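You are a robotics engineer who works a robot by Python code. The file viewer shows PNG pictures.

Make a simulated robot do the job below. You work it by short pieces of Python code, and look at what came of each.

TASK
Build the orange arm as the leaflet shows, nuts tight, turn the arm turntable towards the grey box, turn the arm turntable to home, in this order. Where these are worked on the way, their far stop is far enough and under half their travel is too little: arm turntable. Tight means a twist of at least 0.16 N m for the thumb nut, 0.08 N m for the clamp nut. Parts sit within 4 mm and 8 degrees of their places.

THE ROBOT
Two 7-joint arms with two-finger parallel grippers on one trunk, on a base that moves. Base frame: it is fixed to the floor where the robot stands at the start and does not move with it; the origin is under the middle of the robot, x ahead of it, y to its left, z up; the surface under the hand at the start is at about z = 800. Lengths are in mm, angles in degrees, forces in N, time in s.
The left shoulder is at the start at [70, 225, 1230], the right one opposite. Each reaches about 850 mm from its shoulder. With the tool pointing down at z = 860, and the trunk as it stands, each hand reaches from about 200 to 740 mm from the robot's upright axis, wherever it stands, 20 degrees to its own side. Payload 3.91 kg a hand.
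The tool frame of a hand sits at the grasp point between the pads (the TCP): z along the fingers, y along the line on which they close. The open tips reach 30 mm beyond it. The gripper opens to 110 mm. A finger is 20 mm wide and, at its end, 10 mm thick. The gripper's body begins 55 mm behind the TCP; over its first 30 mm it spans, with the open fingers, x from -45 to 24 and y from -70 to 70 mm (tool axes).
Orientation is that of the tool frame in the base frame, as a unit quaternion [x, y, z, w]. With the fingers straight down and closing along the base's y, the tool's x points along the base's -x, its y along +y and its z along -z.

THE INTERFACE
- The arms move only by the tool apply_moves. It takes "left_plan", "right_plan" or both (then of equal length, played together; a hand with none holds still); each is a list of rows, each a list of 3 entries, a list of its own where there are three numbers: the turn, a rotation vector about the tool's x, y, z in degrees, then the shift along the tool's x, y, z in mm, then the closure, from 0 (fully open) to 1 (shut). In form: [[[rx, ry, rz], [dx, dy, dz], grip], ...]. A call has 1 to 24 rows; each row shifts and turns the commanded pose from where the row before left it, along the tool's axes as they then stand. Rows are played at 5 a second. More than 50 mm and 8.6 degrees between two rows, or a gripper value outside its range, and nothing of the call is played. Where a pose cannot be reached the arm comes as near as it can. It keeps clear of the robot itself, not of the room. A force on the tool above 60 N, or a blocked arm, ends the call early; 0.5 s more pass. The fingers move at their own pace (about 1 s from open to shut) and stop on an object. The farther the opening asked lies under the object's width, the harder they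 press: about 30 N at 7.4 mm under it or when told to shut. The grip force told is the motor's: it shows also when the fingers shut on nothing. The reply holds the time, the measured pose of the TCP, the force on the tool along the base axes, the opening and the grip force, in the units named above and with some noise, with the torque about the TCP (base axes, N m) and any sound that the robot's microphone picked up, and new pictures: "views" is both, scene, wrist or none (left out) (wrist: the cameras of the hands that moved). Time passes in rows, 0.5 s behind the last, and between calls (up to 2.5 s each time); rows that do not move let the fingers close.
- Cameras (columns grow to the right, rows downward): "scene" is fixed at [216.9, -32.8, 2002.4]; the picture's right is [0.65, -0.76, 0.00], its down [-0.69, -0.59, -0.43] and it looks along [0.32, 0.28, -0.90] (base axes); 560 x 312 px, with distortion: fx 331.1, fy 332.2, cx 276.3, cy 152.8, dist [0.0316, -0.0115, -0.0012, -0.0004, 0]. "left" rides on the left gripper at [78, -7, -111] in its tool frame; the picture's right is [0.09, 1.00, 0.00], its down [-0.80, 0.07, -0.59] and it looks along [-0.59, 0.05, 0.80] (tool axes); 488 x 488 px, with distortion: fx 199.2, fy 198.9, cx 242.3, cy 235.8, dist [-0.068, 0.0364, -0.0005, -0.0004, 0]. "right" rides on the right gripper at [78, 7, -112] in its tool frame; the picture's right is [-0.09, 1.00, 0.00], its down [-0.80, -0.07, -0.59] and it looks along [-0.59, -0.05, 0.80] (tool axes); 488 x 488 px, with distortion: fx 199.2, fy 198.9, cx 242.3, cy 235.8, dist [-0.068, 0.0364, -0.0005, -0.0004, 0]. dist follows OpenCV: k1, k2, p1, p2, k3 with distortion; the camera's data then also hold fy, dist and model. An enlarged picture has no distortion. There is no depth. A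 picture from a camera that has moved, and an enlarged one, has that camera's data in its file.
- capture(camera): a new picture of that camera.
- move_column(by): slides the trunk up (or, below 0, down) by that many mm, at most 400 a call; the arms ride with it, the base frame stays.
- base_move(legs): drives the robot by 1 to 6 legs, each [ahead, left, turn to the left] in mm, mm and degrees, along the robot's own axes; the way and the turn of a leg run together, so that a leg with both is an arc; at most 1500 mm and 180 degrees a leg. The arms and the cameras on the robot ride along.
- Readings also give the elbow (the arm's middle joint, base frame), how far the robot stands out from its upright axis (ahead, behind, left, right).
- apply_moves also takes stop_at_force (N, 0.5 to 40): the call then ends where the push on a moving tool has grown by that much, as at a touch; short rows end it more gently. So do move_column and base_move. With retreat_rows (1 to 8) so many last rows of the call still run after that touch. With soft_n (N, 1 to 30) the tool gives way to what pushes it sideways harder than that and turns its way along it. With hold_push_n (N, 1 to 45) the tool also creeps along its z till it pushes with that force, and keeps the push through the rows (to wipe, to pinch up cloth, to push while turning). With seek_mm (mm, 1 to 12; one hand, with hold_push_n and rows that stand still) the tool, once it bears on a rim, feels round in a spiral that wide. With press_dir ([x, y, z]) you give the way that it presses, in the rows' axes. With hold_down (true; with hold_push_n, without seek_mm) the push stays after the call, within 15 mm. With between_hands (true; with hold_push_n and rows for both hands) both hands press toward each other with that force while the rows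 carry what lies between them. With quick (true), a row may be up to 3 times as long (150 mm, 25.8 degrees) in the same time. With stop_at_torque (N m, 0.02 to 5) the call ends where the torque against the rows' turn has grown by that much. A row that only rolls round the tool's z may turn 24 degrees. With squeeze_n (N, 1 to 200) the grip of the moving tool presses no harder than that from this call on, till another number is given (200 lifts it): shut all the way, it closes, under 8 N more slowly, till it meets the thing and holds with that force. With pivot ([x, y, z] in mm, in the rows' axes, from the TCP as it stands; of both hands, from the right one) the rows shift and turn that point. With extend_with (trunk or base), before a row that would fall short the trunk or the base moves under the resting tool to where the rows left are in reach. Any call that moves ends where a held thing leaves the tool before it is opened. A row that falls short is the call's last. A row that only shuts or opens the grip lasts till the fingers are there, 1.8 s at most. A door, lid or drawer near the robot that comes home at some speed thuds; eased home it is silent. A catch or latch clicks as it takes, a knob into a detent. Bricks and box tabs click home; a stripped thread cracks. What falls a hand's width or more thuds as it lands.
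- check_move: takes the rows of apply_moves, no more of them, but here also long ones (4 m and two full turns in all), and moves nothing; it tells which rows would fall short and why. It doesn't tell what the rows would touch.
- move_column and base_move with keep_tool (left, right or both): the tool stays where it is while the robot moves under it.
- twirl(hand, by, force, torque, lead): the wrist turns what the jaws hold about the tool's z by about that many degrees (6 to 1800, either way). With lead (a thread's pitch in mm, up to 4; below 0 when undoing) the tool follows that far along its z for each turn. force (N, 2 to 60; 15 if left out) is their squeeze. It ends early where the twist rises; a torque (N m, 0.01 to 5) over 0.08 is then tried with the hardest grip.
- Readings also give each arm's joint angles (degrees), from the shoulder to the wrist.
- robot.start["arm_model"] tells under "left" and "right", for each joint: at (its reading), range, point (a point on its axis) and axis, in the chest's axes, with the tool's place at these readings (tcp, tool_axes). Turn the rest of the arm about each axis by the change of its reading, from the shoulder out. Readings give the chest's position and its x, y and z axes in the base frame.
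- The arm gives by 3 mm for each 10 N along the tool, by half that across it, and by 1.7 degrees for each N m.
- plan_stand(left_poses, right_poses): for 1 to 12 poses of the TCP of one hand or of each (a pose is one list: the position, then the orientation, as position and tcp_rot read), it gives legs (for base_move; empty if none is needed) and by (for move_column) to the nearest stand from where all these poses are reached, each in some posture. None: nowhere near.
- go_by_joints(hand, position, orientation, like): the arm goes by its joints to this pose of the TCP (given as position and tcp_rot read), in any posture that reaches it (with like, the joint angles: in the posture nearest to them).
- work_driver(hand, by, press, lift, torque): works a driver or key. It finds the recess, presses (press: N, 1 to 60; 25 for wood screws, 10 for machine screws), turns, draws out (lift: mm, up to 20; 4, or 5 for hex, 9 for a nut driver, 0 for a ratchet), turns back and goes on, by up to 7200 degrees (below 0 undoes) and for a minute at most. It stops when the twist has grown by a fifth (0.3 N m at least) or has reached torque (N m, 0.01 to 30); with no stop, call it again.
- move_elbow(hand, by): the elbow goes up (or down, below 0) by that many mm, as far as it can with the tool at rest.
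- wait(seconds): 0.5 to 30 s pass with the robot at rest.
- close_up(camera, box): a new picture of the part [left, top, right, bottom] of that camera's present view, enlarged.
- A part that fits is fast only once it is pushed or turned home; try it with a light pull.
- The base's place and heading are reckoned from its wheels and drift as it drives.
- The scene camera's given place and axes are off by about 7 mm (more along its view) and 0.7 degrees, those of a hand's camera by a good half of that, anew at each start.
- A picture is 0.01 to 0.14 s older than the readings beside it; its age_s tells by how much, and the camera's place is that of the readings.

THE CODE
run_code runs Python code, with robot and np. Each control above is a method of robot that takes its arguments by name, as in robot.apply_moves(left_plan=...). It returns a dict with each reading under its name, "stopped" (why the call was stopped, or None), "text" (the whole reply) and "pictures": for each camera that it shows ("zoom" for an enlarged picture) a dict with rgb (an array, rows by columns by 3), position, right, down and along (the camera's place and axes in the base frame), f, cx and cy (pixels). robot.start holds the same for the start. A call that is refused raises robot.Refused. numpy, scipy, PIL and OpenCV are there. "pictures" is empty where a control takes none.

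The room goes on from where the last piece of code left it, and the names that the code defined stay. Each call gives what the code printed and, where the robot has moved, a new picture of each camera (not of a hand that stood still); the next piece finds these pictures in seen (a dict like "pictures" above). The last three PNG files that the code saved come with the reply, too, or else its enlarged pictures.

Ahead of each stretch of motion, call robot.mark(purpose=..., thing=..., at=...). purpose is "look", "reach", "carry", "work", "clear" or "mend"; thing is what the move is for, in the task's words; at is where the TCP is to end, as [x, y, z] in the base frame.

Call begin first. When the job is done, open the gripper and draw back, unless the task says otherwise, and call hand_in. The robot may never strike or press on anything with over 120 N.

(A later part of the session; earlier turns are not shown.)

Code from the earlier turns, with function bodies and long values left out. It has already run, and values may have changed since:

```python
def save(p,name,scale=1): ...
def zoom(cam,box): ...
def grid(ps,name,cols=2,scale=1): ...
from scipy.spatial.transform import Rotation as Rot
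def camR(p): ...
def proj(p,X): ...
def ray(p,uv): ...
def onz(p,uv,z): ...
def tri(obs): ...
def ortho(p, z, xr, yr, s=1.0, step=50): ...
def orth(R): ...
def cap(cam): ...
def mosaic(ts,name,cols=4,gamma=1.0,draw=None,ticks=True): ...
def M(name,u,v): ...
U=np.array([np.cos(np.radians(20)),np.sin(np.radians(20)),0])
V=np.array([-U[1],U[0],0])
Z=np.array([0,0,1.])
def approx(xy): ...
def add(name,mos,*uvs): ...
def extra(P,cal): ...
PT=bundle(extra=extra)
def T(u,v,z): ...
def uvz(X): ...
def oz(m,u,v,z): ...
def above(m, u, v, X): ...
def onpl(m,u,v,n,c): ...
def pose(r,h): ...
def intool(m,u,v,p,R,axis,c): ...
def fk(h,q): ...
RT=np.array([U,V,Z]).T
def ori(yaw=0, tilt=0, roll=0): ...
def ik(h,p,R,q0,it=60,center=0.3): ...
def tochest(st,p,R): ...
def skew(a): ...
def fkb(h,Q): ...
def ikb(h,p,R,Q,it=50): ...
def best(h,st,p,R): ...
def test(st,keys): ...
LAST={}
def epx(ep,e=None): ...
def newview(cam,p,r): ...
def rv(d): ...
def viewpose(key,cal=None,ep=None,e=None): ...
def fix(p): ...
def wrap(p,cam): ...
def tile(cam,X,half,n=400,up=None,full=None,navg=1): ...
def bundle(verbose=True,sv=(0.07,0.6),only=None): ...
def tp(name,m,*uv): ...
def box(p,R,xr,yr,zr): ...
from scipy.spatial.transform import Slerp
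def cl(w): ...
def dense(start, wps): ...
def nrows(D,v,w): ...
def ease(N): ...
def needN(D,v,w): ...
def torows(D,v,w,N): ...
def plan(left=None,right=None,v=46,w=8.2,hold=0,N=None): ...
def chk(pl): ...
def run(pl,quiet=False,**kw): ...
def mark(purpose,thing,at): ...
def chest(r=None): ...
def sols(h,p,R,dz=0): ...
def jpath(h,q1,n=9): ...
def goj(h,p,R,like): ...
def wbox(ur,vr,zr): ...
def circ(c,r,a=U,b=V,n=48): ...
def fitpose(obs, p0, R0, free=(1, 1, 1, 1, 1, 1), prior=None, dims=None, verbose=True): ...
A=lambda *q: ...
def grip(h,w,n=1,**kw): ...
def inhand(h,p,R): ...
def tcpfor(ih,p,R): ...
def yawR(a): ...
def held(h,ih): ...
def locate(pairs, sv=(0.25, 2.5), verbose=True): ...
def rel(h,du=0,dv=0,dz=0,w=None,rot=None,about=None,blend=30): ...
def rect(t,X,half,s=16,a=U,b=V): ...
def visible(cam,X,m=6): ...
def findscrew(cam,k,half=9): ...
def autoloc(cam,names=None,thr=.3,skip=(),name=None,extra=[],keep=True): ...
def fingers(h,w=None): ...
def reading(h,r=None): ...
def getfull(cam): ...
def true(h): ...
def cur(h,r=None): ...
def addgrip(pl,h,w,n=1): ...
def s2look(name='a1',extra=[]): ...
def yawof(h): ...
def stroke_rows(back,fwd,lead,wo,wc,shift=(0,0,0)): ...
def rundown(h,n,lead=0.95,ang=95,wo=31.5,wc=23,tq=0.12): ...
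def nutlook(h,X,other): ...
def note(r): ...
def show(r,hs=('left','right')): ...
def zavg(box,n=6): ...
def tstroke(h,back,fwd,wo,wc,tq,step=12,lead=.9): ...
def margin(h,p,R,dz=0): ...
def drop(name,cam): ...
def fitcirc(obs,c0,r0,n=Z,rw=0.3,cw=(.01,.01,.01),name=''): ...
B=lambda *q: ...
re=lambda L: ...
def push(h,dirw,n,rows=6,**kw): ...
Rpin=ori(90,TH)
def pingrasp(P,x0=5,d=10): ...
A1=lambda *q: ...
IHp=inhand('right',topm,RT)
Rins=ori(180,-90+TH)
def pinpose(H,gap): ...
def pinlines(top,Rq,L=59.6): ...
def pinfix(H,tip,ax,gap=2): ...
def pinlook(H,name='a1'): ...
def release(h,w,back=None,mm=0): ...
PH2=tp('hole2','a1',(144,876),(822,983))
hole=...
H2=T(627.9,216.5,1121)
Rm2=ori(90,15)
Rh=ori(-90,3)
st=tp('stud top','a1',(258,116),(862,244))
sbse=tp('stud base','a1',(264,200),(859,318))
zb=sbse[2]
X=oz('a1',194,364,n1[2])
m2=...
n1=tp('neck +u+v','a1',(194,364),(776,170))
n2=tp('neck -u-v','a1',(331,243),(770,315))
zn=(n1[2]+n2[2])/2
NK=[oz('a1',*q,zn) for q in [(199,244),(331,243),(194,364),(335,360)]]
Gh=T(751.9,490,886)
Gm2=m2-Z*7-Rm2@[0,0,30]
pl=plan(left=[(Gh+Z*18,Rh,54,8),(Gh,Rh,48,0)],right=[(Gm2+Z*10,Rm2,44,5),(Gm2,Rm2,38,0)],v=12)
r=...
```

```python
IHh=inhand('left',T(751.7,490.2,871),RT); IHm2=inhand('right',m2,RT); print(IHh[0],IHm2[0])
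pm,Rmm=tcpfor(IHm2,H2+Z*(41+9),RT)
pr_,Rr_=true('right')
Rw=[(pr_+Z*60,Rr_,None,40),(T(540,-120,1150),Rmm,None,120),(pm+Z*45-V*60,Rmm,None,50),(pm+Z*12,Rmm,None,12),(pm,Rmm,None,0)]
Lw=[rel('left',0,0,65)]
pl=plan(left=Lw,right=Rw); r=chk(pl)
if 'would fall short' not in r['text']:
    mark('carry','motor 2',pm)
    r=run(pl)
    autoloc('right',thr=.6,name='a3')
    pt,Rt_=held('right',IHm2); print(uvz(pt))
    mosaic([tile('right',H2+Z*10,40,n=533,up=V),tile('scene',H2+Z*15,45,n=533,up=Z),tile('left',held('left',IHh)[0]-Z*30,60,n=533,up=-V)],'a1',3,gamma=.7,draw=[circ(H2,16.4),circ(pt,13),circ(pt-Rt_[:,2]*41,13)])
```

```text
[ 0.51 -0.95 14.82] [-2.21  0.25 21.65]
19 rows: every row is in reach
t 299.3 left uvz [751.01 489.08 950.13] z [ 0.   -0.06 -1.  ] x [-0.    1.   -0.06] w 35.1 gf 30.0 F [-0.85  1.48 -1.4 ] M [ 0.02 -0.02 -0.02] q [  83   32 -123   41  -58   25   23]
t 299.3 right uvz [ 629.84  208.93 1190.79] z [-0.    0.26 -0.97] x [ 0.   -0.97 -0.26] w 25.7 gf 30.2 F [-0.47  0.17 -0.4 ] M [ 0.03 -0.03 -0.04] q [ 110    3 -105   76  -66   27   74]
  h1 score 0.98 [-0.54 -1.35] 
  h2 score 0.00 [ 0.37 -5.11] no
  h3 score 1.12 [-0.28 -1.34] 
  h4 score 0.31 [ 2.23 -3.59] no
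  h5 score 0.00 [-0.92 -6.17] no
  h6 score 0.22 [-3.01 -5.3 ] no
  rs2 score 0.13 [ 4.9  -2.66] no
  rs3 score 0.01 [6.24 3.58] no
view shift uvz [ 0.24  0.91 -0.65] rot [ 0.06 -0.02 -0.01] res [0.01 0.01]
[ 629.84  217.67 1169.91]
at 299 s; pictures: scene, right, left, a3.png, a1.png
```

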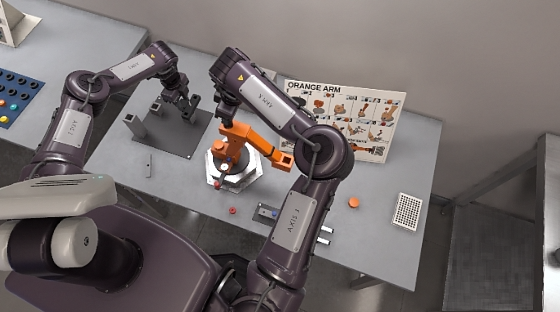

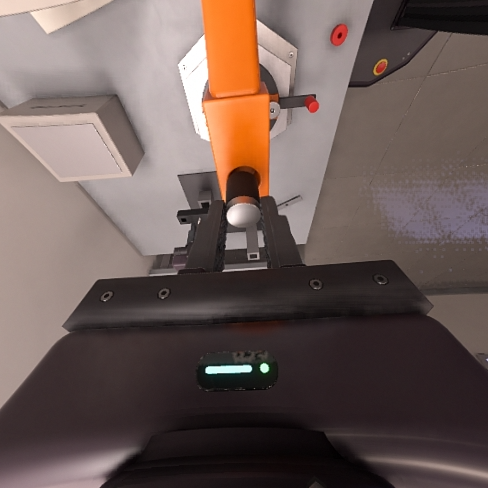

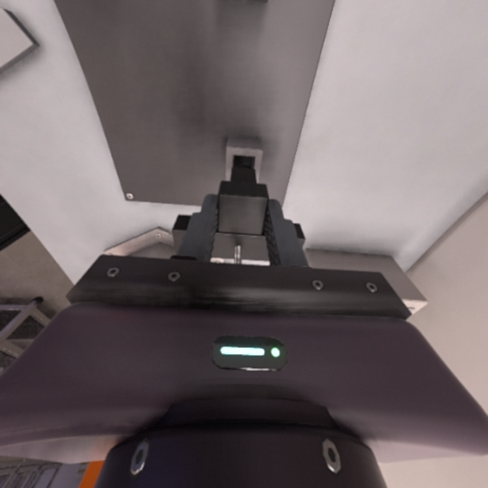

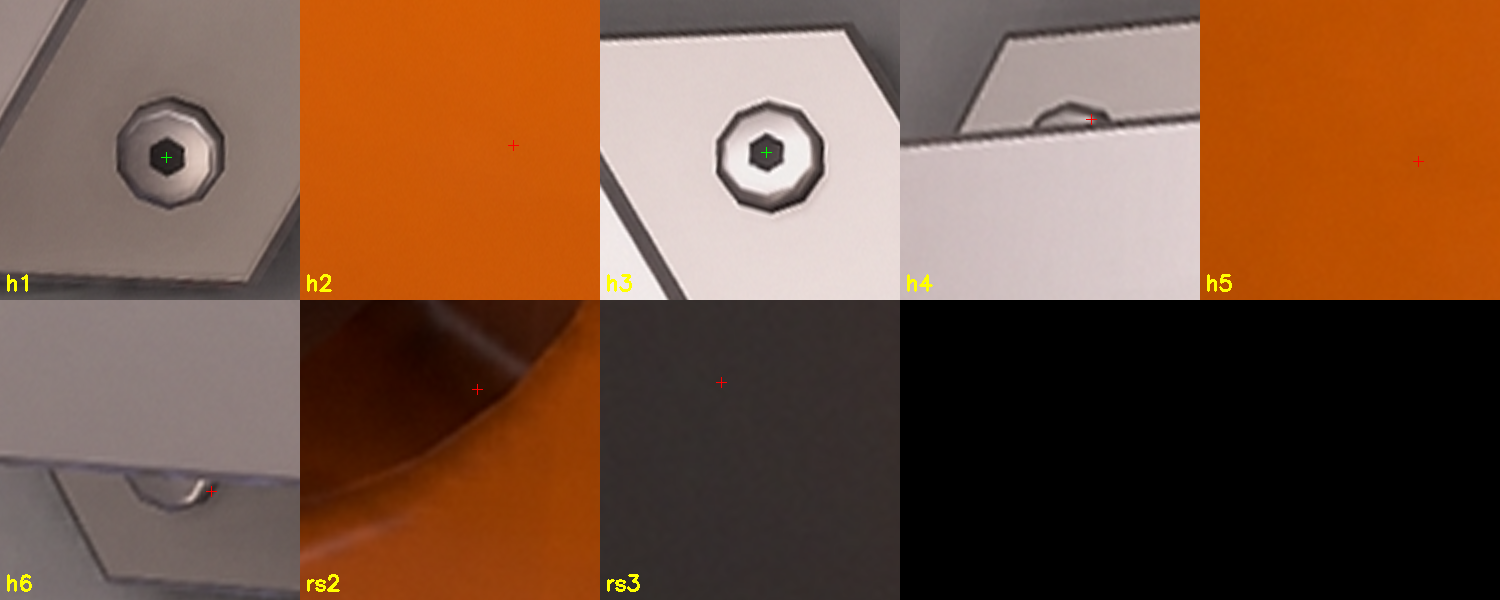

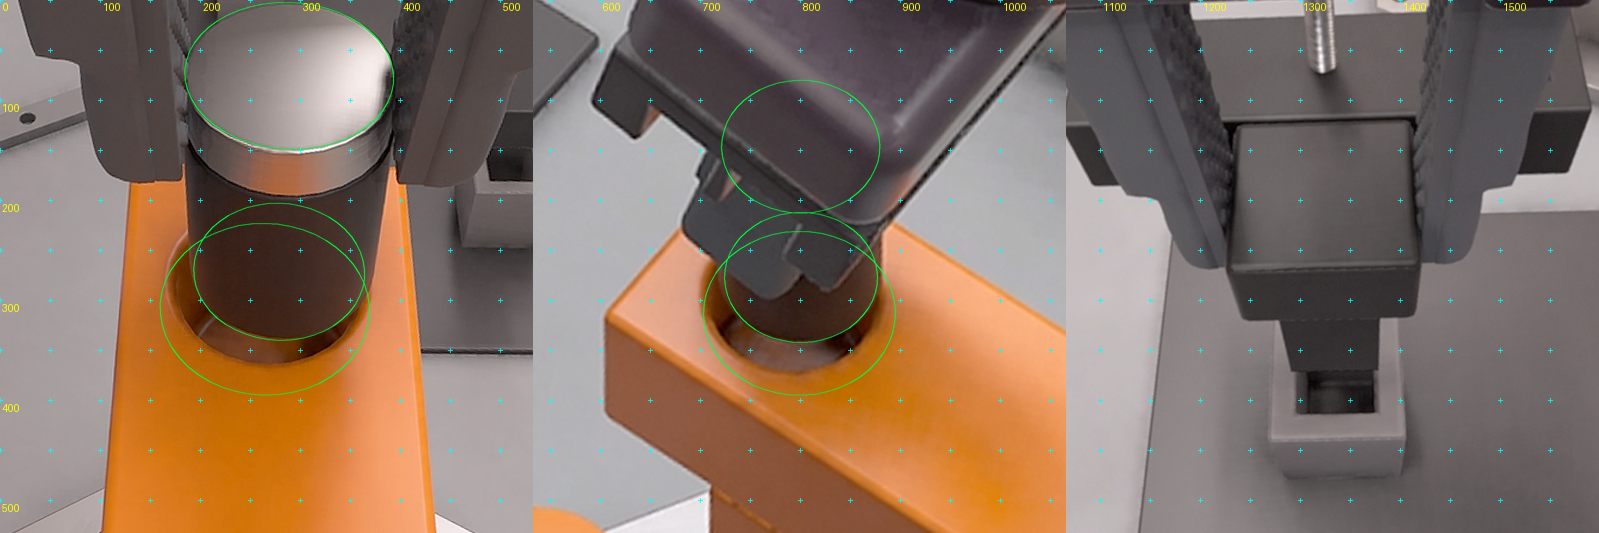

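```python
mosaic([tile('right',H2+V*3,25,n=700,up=V),tile('scene',H2+V*3,25,n=700,up=Z)],'a1',2,gamma=.6)
```

```text
at 299 s; pictures: a1.png
```

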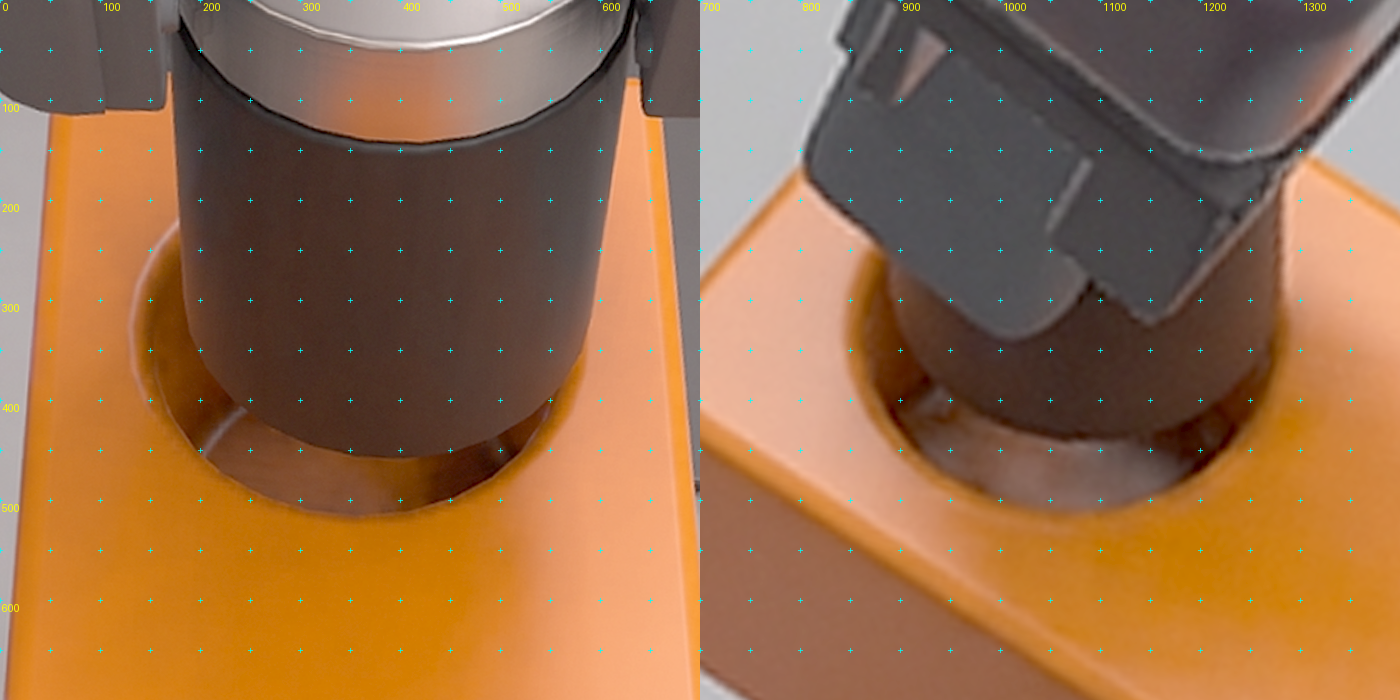

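```python
hR=[A(*q) for q in [(152,340),(165,402),(200,455),(250,495),(320,515),(400,513),(470,493),(525,450),(553,405)]]
hS=[A(*q) for q in [(866,330),(880,395),(920,455),(985,498),(1060,511),(1140,500),(1210,462),(1255,400)]]
mR=[A(*q) for q in [(186,300),(200,360),(245,412),(320,448),(400,457),(480,441),(540,405),(580,350)]]
mS=[A(*q) for q in [(900,320),(930,380),(990,420),(1080,440),(1170,425),(1240,385),(1275,320)]]
for zt in (1121,1123,1125):
    for nm,o in (('L',hole),('R',hR),('S',hS)): fitcirc(o,T(628.5,220,zt),15,cw=(.001,.001,10),rw=0.001,name=nm)
for nm,o in (('mR',mR),('mS',mS)): fitcirc(o,pt-Z*41,13.2,cw=(.001,.001,10),rw=1,name=nm)
```

```text
L centre [ 627.89  216.44 1121.  ] r 16.39 rms 0.21
R centre [ 628.49  219.96 1121.  ] r 14.65 rms 0.10
S centre [ 629.37  218.96 1121.  ] r 14.32 rms 0.09
L centre [ 627.73  217.21 1123.  ] r 16.09 rms 0.21
R centre [ 628.43  218.51 1123.  ] r 14.46 rms 0.10
S centre [ 628.38  218.24 1123.  ] r 14.29 rms 0.09
L centre [ 627.58  217.98 1125.  ] r 15.79 rms 0.20
R centre [ 628.38  217.07 1125.  ] r 14.27 rms 0.10
S centre [ 627.4   217.51 1125.  ] r 14.26 rms 0.09
mR centre [ 630.21  218.56 1128.91] r 13.64 rms 0.16
mS centre [ 630.32  217.97 1128.91] r 13.60 rms 0.22
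at 299 s; pictures: none, as the robot has not moved
```

```python
H2=T(628.2,217.9,1123.5)
pl=plan(right=[rel('right',-1.9,-.3,-2,blend=2),rel('right',-1.9,-.3,-37)],v=5)
r=run(pl,stop_at_force=5)
mosaic([tile('right',H2+Z*8,30,n=600,up=V),tile('scene',H2+Z*8,35,n=600,up=Z)],'a1',2,gamma=.7)
```

```text
|| stopped in row 10 (right hand): the force on the tool changed by as much as was asked; the commanded pose now lies on the row's line, as far along as the tool got
t 301.8 right uvz [ 627.27  210.06 1159.29] z [-0.    0.26 -0.97] x [ 0.   -0.97 -0.26] w 25.7 gf 29.8 F [0.66 0.93 1.1 ] M [ 0.08  0.01 -0.01] q [ 107    4 -106   77  -64   24   73]
at 302 s; pictures: scene, right, a1.png
```

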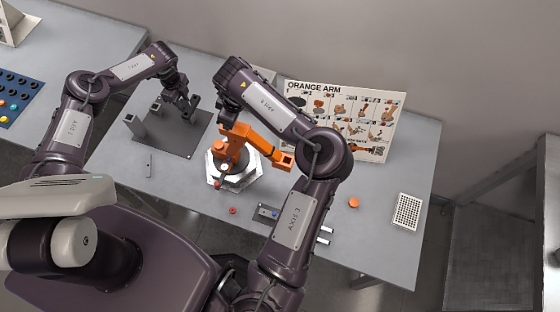

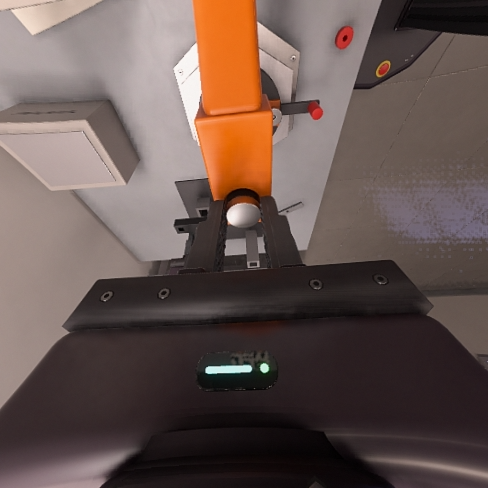

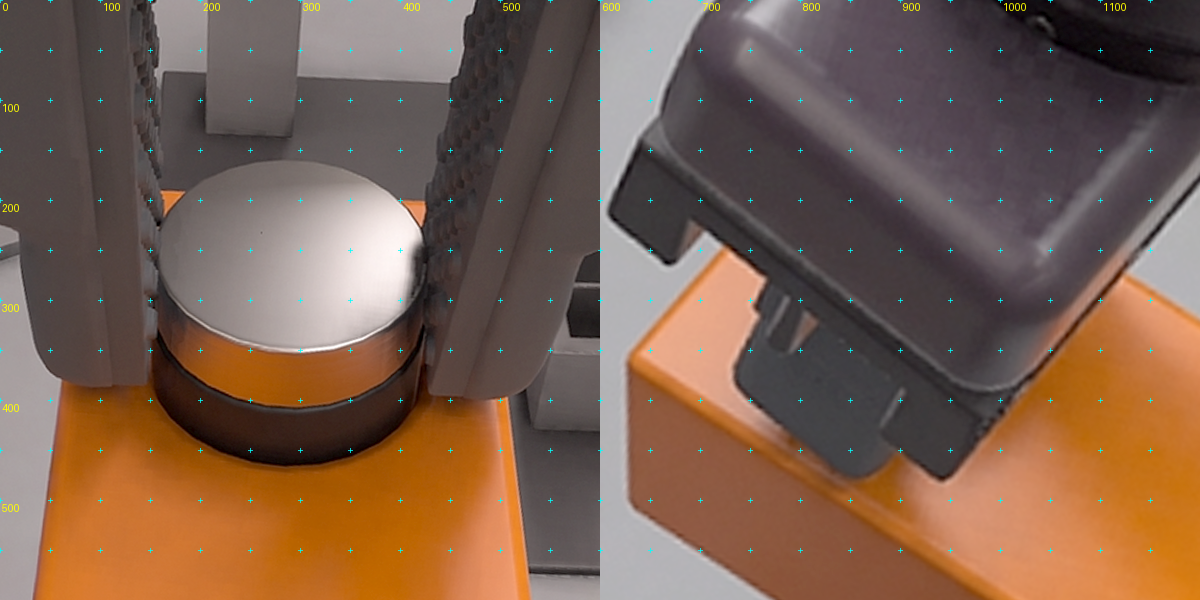

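```python
mark('work','motor 2',true('right')[0])
r=push('right',-Z,10,rows=4)
mark('clear','motor 2',true('right')[0]+Z*30)
r=release('right',42,Z,3.5)
autoloc('right',['h1','h3'],thr=.6)
mosaic([tile('right',H2+Z*8,30,n=600,up=V),tile('scene',H2+Z*8,35,n=600,up=Z)],'a1',2,gamma=.7,draw=[circ(H2+Z*13.5,13.2)])
print(uvz(PT['p2']),uvz(PT['p3']),uvz(pingrasp(PT['p2'])),IHp)
```

```text
t 302.8 right uvz [ 627.3   208.67 1159.59] z [-0.    0.27 -0.96] x [ 0.   -0.96 -0.27] w 25.7 gf 30.3 F [0.   0.38 6.48] M [0.2  0.1  0.01] q [ 106    4 -106   77  -64   24   73]
t 303.7 right uvz [ 627.14  208.52 1158.59] z [-0.    0.26 -0.97] x [ 0.   -0.97 -0.26] w 41.7 gf 0.0 F [-0.41  0.04  0.3 ] M [ 0.01  0.03 -0.01] q [ 106    4 -106   77  -64   24   74]
  h1 score 0.93 [-1.11 -0.7 ] 
  h3 score 1.09 [-0.78 -0.58] 
view shift uvz [ 0.59  0.54 -0.74] rot [ 0.03 -0.04 -0.04] res [0.02 0.01]
Traceback (most recent call last):
  File "code125", line 7, in <module>
    print(uvz(PT['p2']),uvz(PT['p3']),uvz(pingrasp(PT['p2'])),IHp)
              ~~^^^^^^
KeyError: 'p2'
at 304 s; pictures: scene, right, a1.png
```

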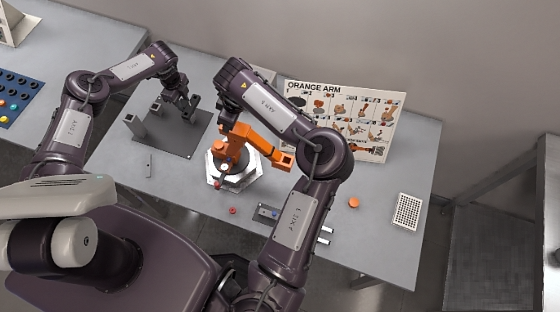

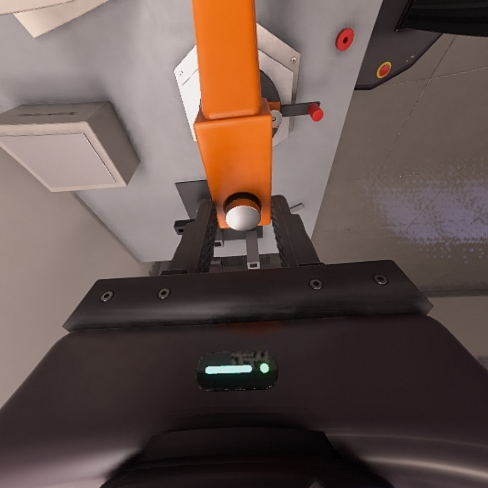

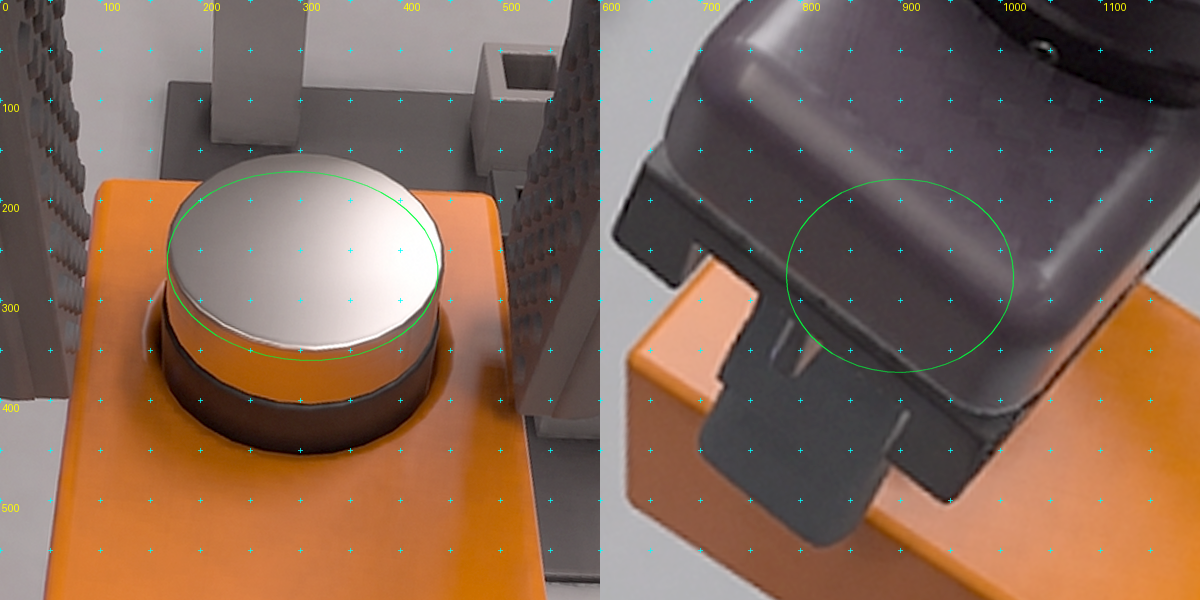

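```python
P2=T(483,17.5,867); P3=T(483,-22.5,867)
G=pingrasp(P2); print(uvz(G),IHp)
p,R=true('right')
Rw=[(p+Z*32,R,42,15),(T(545,130,1190),ori(90,20),38,60),(G+Z*130+U*20,Rpin,34,50),(G+Z*22,Rpin,32,0)]
pl=plan(right=Rw); r=chk(pl)
if 'would fall short' not in r['text']:
    mark('reach','pin 2',G)
    r=run(pl)
    autoloc('right',thr=.6,name='a3')
    mosaic([tile('right',P2,35,n=600,up=V),tile('scene',P2,50,n=600,up=Z)],'a1',2,gamma=.7,draw=[circ(P2,8),circ(P3,8)]+fingers('right'))
```

```text
[483.     4.39 884.44] (array([ 0.23, -0.19, 21.65]), array([[-0.  , -0.82, -0.57],
       [-1.  , -0.  ,  0.  ],
       [-0.  ,  0.57, -0.82]]))
12 rows: every row is in reach
t 307.7 right uvz [482.07   2.63 906.84] z [ 0.    0.57 -0.82] x [-0.01 -0.82 -0.57] w 32.7 gf 0.0 F [0.07 0.19 0.3 ] M [ 0.02 -0.02 -0.01] q [  74   52 -120  102  -27    9   40]
  h1 score 0.07 [-2.65  5.21] no
  h2 score 0.61 [-0.33 -1.04] 
  h3 score 0.68 [-0.28 -1.32] 
  h4 score 0.07 [ 2.33 -6.12] no
  h5 score 0.01 [1.17 1.  ] no
  h6 score 0.69 [-0.47 -1.2 ] 
  rs1 score 0.71 [-0.44 -1.29] 
  rs2 score 0.17 [-4.94 -6.77] no
view shift uvz [ 0.51  1.39 -0.24] rot [ 0.02 -0.    0.01] res [0.1  0.08 0.03 0.05]
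at 308 s; pictures: scene, right, a3.png, a1.png
```

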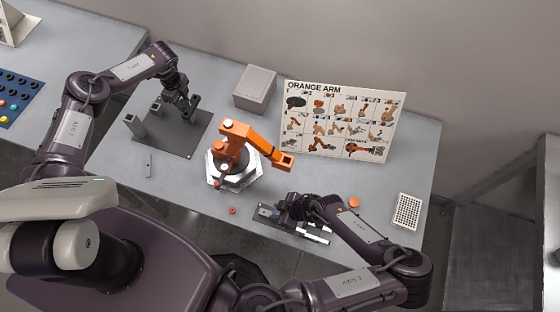

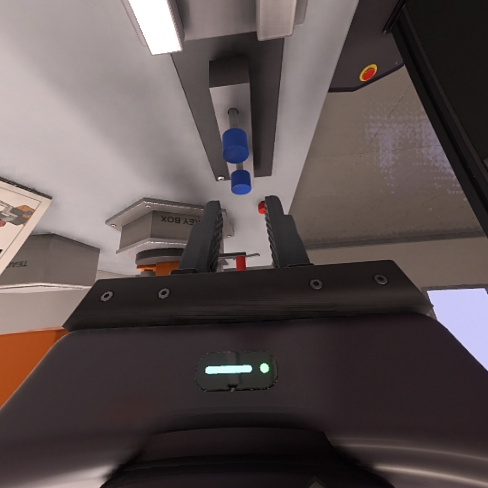

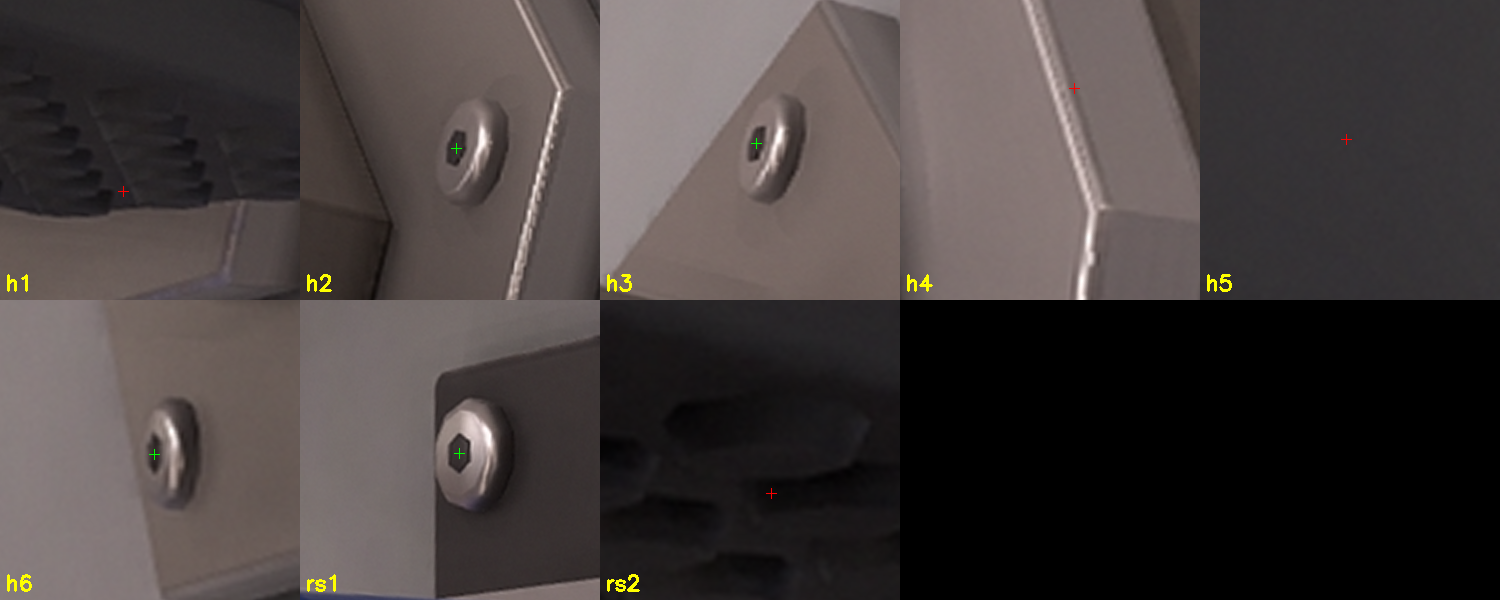

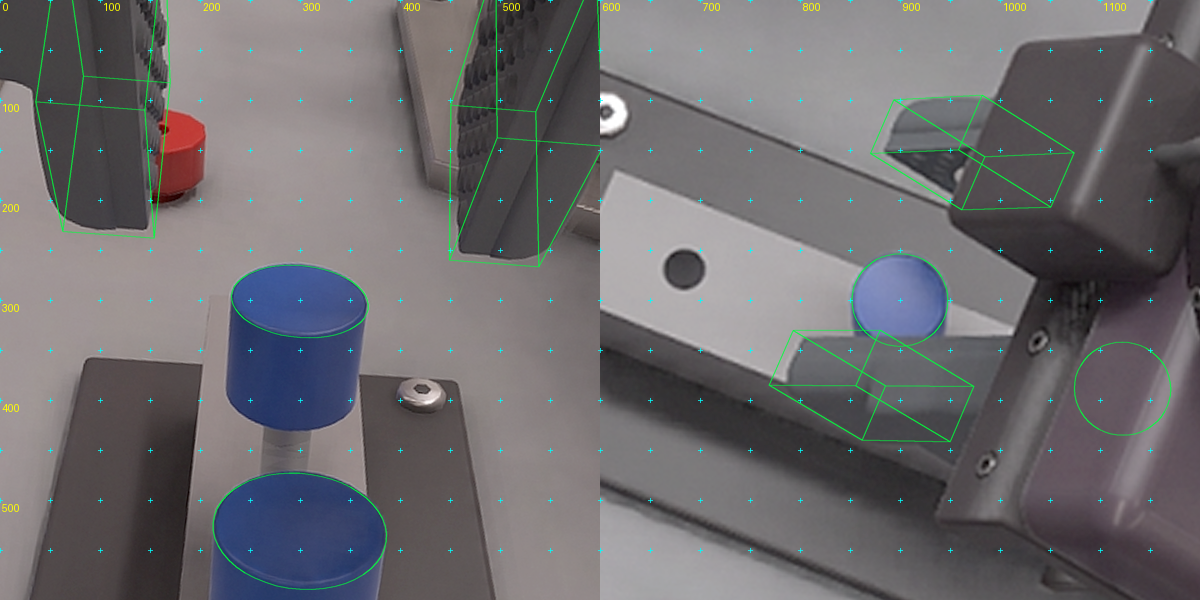

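```python
print(uvz(PH2),uvz(pinpose(PH2,9)),margin('right',pinpose(PH2,9),Rins),margin('right',pinpose(PH2,-47),Rins))
mid=Slerp([0,1],Rot.from_matrix([Rpin,Rins]))(.5).as_matrix()
Rw=[(G,Rpin,None,0),(G+Z*40,Rpin,None,10),(T(500,90,1020),mid,None,60),(pinpose(PH2,12),Rins,None,0)]
pl=plan(right=Rw); r=chk(pl)
print(LAST['r']['text'])
```

```text
[ 605.88  194.89 1072.37] [ 519.41  194.69 1084.6 ]  18 [  59   17 -102  118    0  -97  -82]  26 [ 56  17 -94 111  -3 -89 -87]
18 rows: right hand would fall short: row 17, 18 (row 17: the arm would meet the robot's body; short by 12.0 mm and 6.0 degrees; another posture of the arm reaches the last pose; with extend_with the robot looks for a place from which the rows are in reach)
time_s: 307.7
left_position: [540.5, 717.4, 950.8]
left_tcp_rot: [0.574, 0.819, -0.013, 0.022]
left_contact_force: [-0.2, -0.1, -1.3]
left_moment: [0.01, -0.01, 0.0]
left_width: 35.1
left_gripper_force: 30.4
left_joint angles: [83.4, 31.9, -122.9, 40.8, -58.4, 25.2, 22.6]
left_elbow: [279.4, 633.8, 1335.5]
right_position: [453.4, 168.1, 906.9]
right_tcp_rot: [0.779, -0.55, -0.246, -0.172]
right_contact_force: [0.0, 0.2, 0.3]
right_moment: [0.02, -0.01, -0.01]
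right_width: 32.7
right_gripper_force: 0.0
right_joint angles: [74.3, 51.6, -120.4, 101.9, -26.7, 9.2, 39.8]
right_elbow: [416.2, -177.0, 1315.7]
right joints allow a turn about the tool's z of: [140.0, -220.0]
trunk travel left (down, up): [-874.0, 66.0]
robot x, y, heading: [55.0, 189.8, 14.8]
stands out: [663.0, 265.0, 495.0, 527.0]
chest position: [62.0, 193.4, 1377.1]
chest axes: [[0.9672, 0.2539, -0.0047], [-0.2539, 0.9672, -0.0003], [0.0044, 0.0015, 1.0]]
at 308 s; pictures: scene
```

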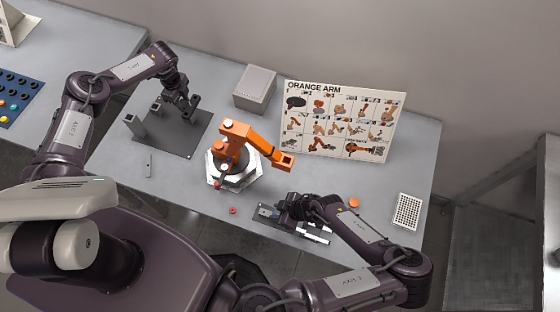

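```python
def pinpose2(H,gap,R,ih=None): ih=ih or IHp; return H-U*(59.6+gap)-R@ih[0]
for phi in (20,35,50,65):
    Ri=rv(U*phi)@Rins
    if uvz(Ri[:,2])[1]<0: Ri=rv(-U*phi)@Rins
    mid=Slerp([0,1],Rot.from_matrix([Rpin,Ri]))(.5).as_matrix()
    Rw=[(G,Rpin,None,0),(G+Z*40,Rpin,None,10),(T(505,80,1020),mid,None,60),(pinpose2(PH2,12,Ri),Ri,None,0),(pinpose2(PH2,-46,Ri),Ri,None,0)]
    print(phi,uvz(Ri[:,2]).round(2),margin('right',pinpose2(PH2,9,Ri),Ri)); pl=plan(right=Rw); r=chk(pl)
```

```text
20 [ 0.82  0.2  -0.54]  24 [  68   16 -122  120   59  -83 -104]
18 rows: every row is in reach
35 [ 0.82  0.33 -0.47]  23 [  49   26 -110  121   61  -63 -111]
17 rows: every row is in reach
50 [ 0.82  0.44 -0.37]  23 [  63   27 -124  121   59  -54  -82]
16 rows: every row is in reach
65 [ 0.82  0.52 -0.24]  25 [  55   31 -121  119   59  -39  -74]
16 rows: every row is in reach
at 308 s; pictures: scene
```

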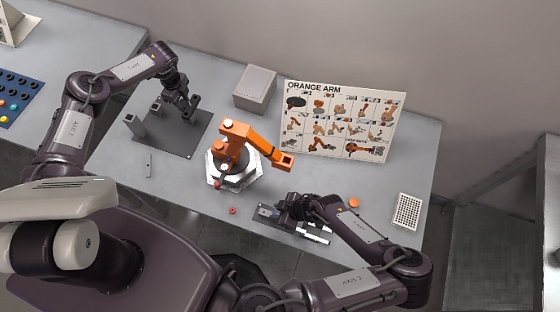

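```python
pl=addgrip(plan(right=[(G,Rpin,28,0)],v=10),'right',0)
r=run(pl)
autoloc('right',['h2','h3','h6','rs1'],thr=.55)
IHp2=inhand('right',P2,RT); print(IHp2[0],IHp[0])
mosaic([tile('right',P2-Z*12,25,n=600,up=V),tile('scene',P2,50,n=600,up=Z)],'a1',2,gamma=.7,draw=pinlines(P2,RT))
```

```text
t 309.6 right uvz [481.78   5.39 884.04] z [-0.    0.57 -0.82] x [ 0.01 -0.82 -0.57] w 14.6 gf 30.0 F [ 0.56  0.65 -1.  ] M [ 0.01 -0.   -0.01] q [  71   49 -120   98  -25   10   38]
  h2 score 0.56 [-2.74 -1.  ] 
  h3 score 0.66 [-3.68 -1.45] 
  h6 score 0.18 [-1.27  6.79] no
  rs1 score 0.70 [-1.75 -1.07] 
view shift uvz [ 1.13 -0.58  0.9 ] rot [ 0.02  0.01 -0.11] res [0.07 0.03 0.04]
[-0.05  0.11 22.  ] [ 0.23 -0.19 21.65]
code96:6: RuntimeWarning: invalid value encountered in divide
  a=-Rq[:,2]; e1=np.cross(a,Z); e1/=np.linalg.norm(e1); e2=np.cross(a,e1)
at 310 s; pictures: scene, right, a1.png
```

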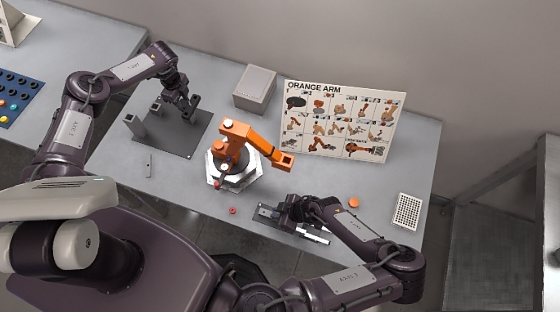

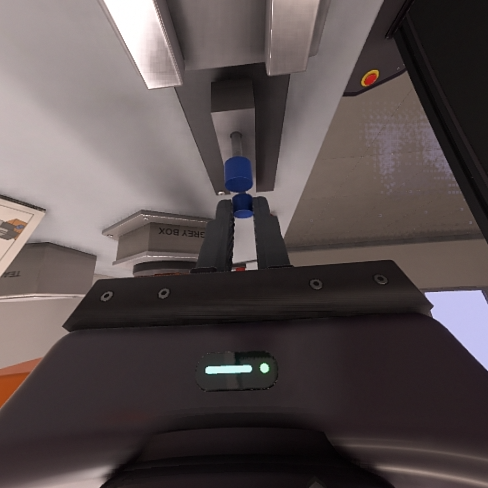

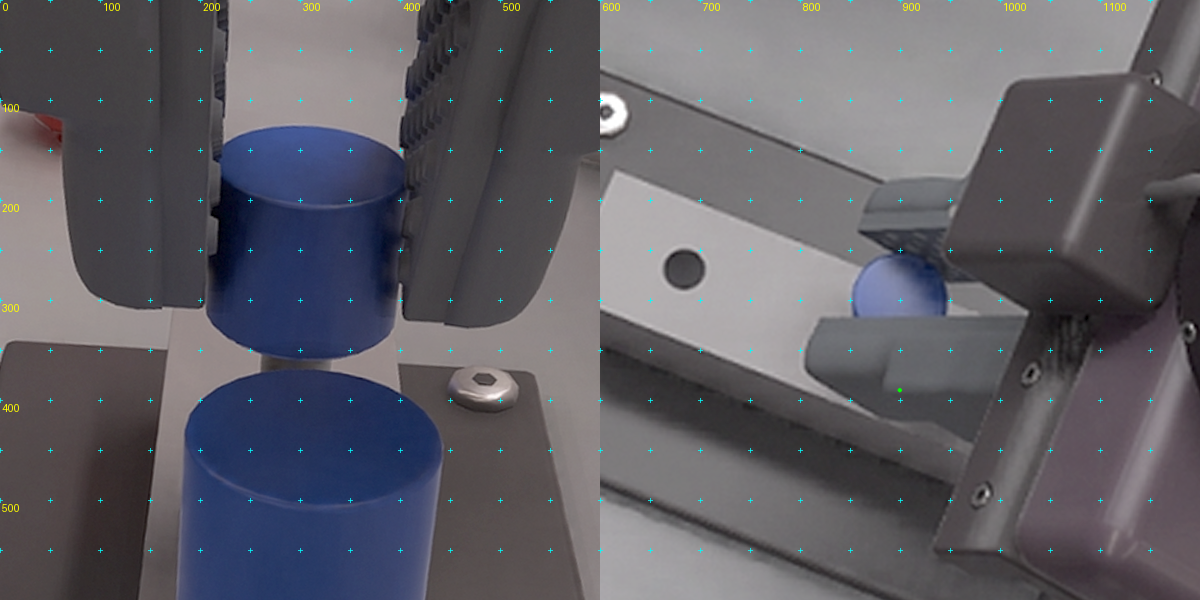

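```python
Ri=rv(U*50)@Rins
if uvz(Ri[:,2])[1]<0: Ri=rv(-U*50)@Rins
p,R=true('right')
mid=Slerp([0,1],Rot.from_matrix([Rpin,Ri]))(.55).as_matrix()
tg=pinpose2(PH2,10,Ri,IHp2)
Rw=[(p+Z*42,R,None,10),(T(500,80,1010),mid,None,60),(tg-U*8-V*10-Z*8,Ri,None,10),(tg,Ri,None,0)]
pl=plan(right=Rw,v=40); r=chk(pl)
if 'would fall short' not in r['text']:
    mark('carry','pin 2',pinpose2(PH2,-46,Ri,IHp2))
    r=run(pl)
    autoloc('right',thr=.6,name='a3')
    top,Rq=held('right',IHp2); print(uvz(top),uvz(-Rq[:,2]))
    mosaic([tile('right',PH2-U*25,42,n=700,up=Z),tile('scene',PH2-U*25,42,n=700,up=Z)],'a1',2,gamma=.7,draw=pinlines(top,Rq)+[circ(PH2,4.5,V,Z)])
```

```text
15 rows: every row is in reach
t 313.6 right uvz [ 518.03  185.85 1080.6 ] z [ 0.82  0.44 -0.37] x [ 0.57 -0.63  0.53] w 14.6 gf 29.7 F [-0.26 -0.44 -0.3 ] M [ 0.03 -0.01  0.01] q [  62   28 -124  122   60  -54  -84]
  h1 score 0.84 [-0.92 -1.32] 
  h2 score 0.85 [-1.12 -1.47] 
  h3 score 0.77 [-1.12 -1.82] 
  h4 score 0.01 [-4.93  5.53] no
  h5 score 0.28 [-3.27 -2.02] no
  rs2 score 0.01 [-0.05 -3.79] no
  rs3 score 0.01 [-3.14  2.24] no
view shift uvz [0.83 0.83 0.09] rot [ 0.05 -0.04  0.13] res [0.01 0.03 0.04]
[ 536.68  196.46 1072.54] [ 1. -0. -0.]
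at 314 s; pictures: scene, right, a3.png, a1.png
```

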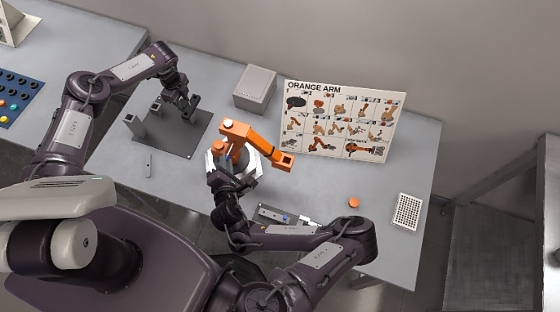

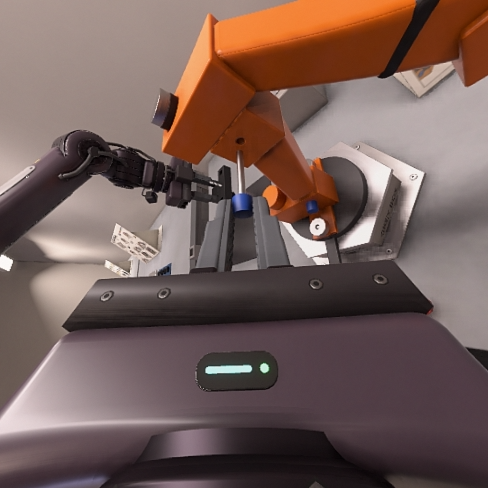

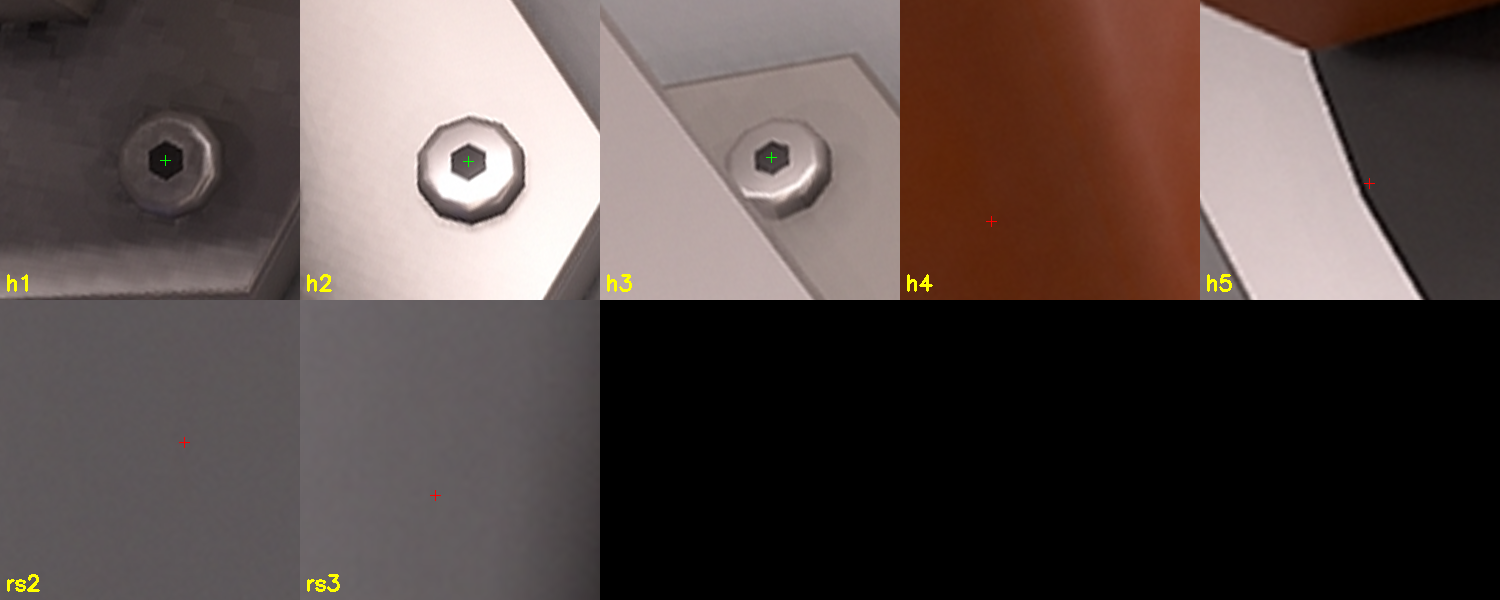

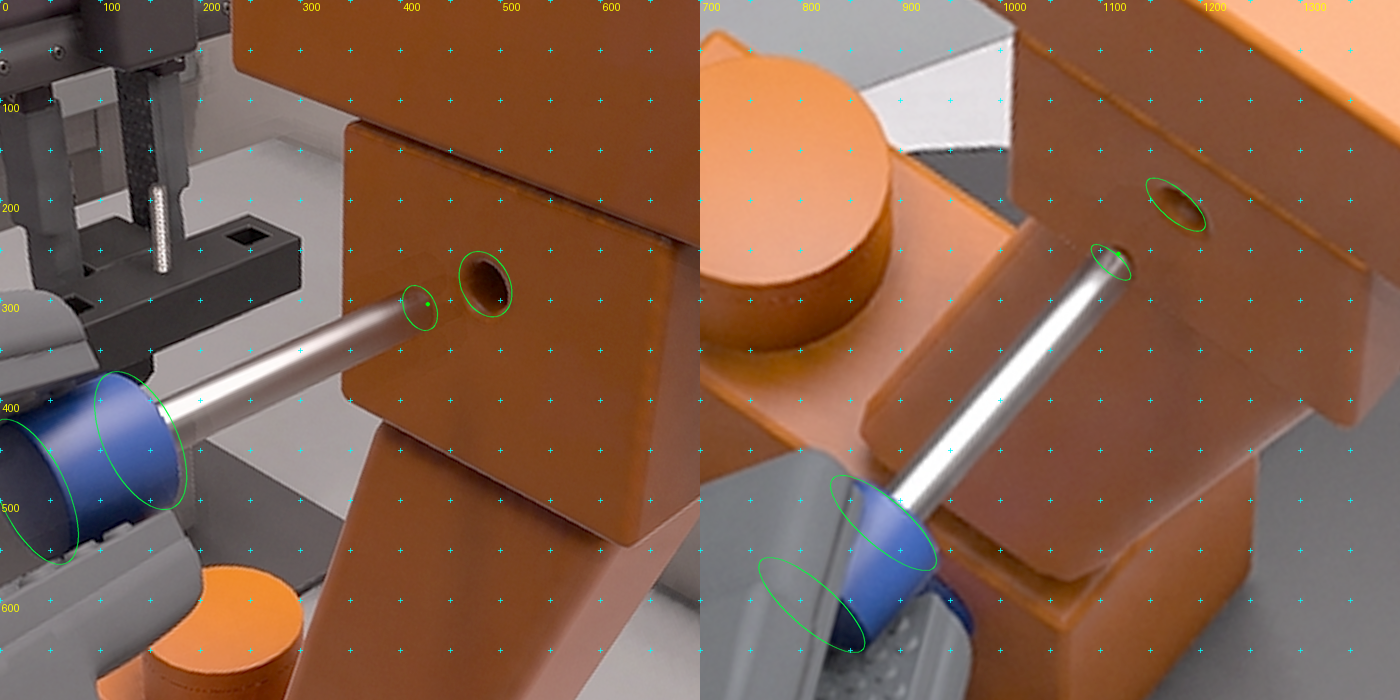

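```python
mosaic([tile('right',PH2-U*8,16,n=700,up=Z),tile('scene',PH2-U*8,16,n=700,up=Z,navg=3)],'a1',2,gamma=.55)
```

```text
at 314 s; pictures: a1.png
```

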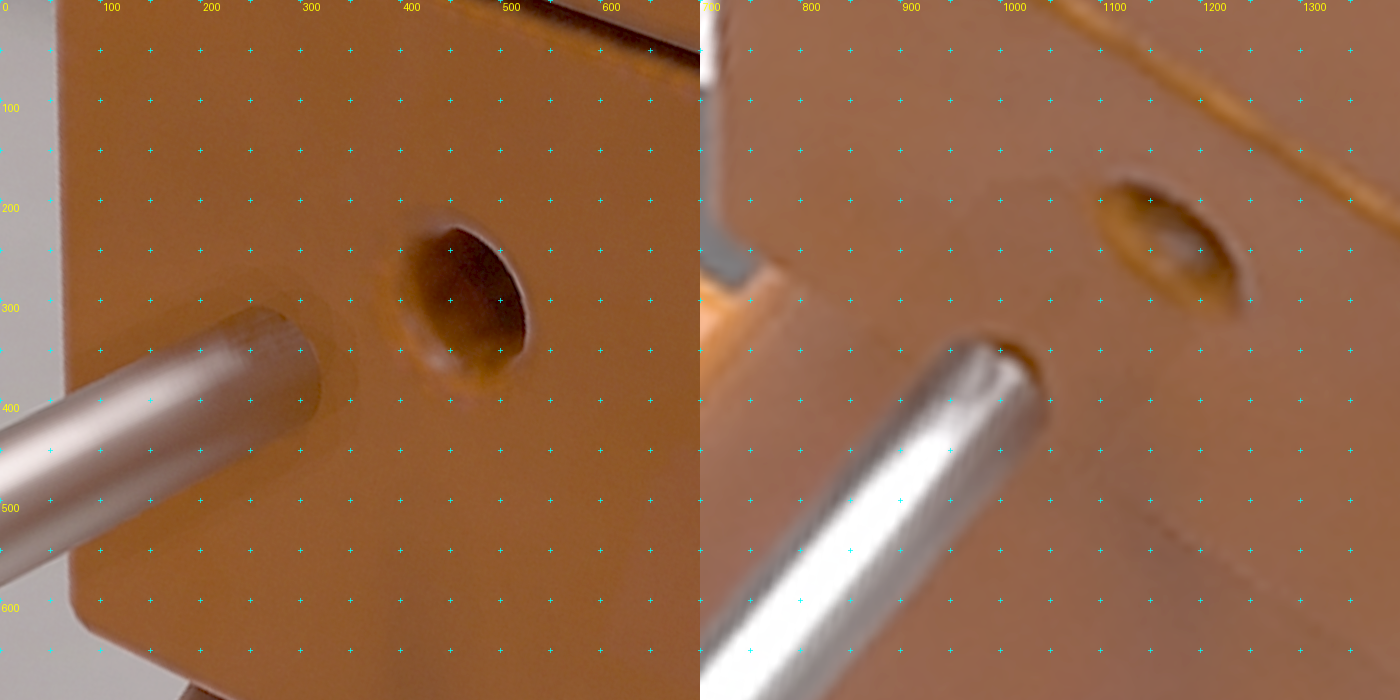

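```python
Hh=tp('hole','a1',(463,303),(1168,250)); tip=tp('tip','a1',(277,362),(1001,381))
def axis2(l1,l2):
    ns=[]
    for a,b in (l1,l2):
        o,d1=ray(*a); _,d2=ray(*b); n=np.cross(d1,d2); ns.append((n/np.linalg.norm(n),o))
    ax=np.cross(ns[0][0],ns[1][0]); return ax/np.linalg.norm(ax),ns
ax,ns=axis2((A(0,499),A(250,373)),(A(760,690),A(985,400))); ax*=np.sign(ax@U); print(uvz(ax).round(3))
# where the axis meets the face
X=np.linalg.solve(np.array([ns[0][0],ns[1][0],U]),[ns[0][0]@ns[0][1],ns[1][0]@ns[1][1],tip@U]); print(uvz(X))
print([uvz(onpl('a1',*q,U,605.9)) for q in [(463,303),(1168,250)]])
```

```text
hole                   [ 605.08  193.75 1072.41] [0.25, 0.25]
tip                    [ 594.81  195.95 1072.61] [0.47, 0.47]
[ 1.    0.05 -0.05]
[ 594.81  195.44 1073.36]
[array([ 605.9 ,  194.74, 1071.77]), array([ 605.9 ,  194.03, 1070.92])]
at 314 s; pictures: none, as the robot has not moved
```

```python
pl=plan(right=[rel('right',4,-1.7,-.4,blend=2),rel('right',60,-1.7,-.4)],v=5)
r=run(pl,stop_at_force=8)
mosaic([tile('right',PH2-U*15,35,n=600,up=Z),tile('scene',PH2-U*15,42,n=600,up=Z)],'a1',2,gamma=.7)
```

```text
t 316.7 right uvz [ 575.1   184.89 1079.4 ] z [ 0.82  0.44 -0.37] x [ 0.58 -0.63  0.53] w 14.6 gf 29.8 F [-3.01 -0.08 -1.7 ] M [0.02 0.06 0.04] q [  63   32 -114  116   36  -51  -66]
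at 317 s; pictures: scene, right, a1.png
```

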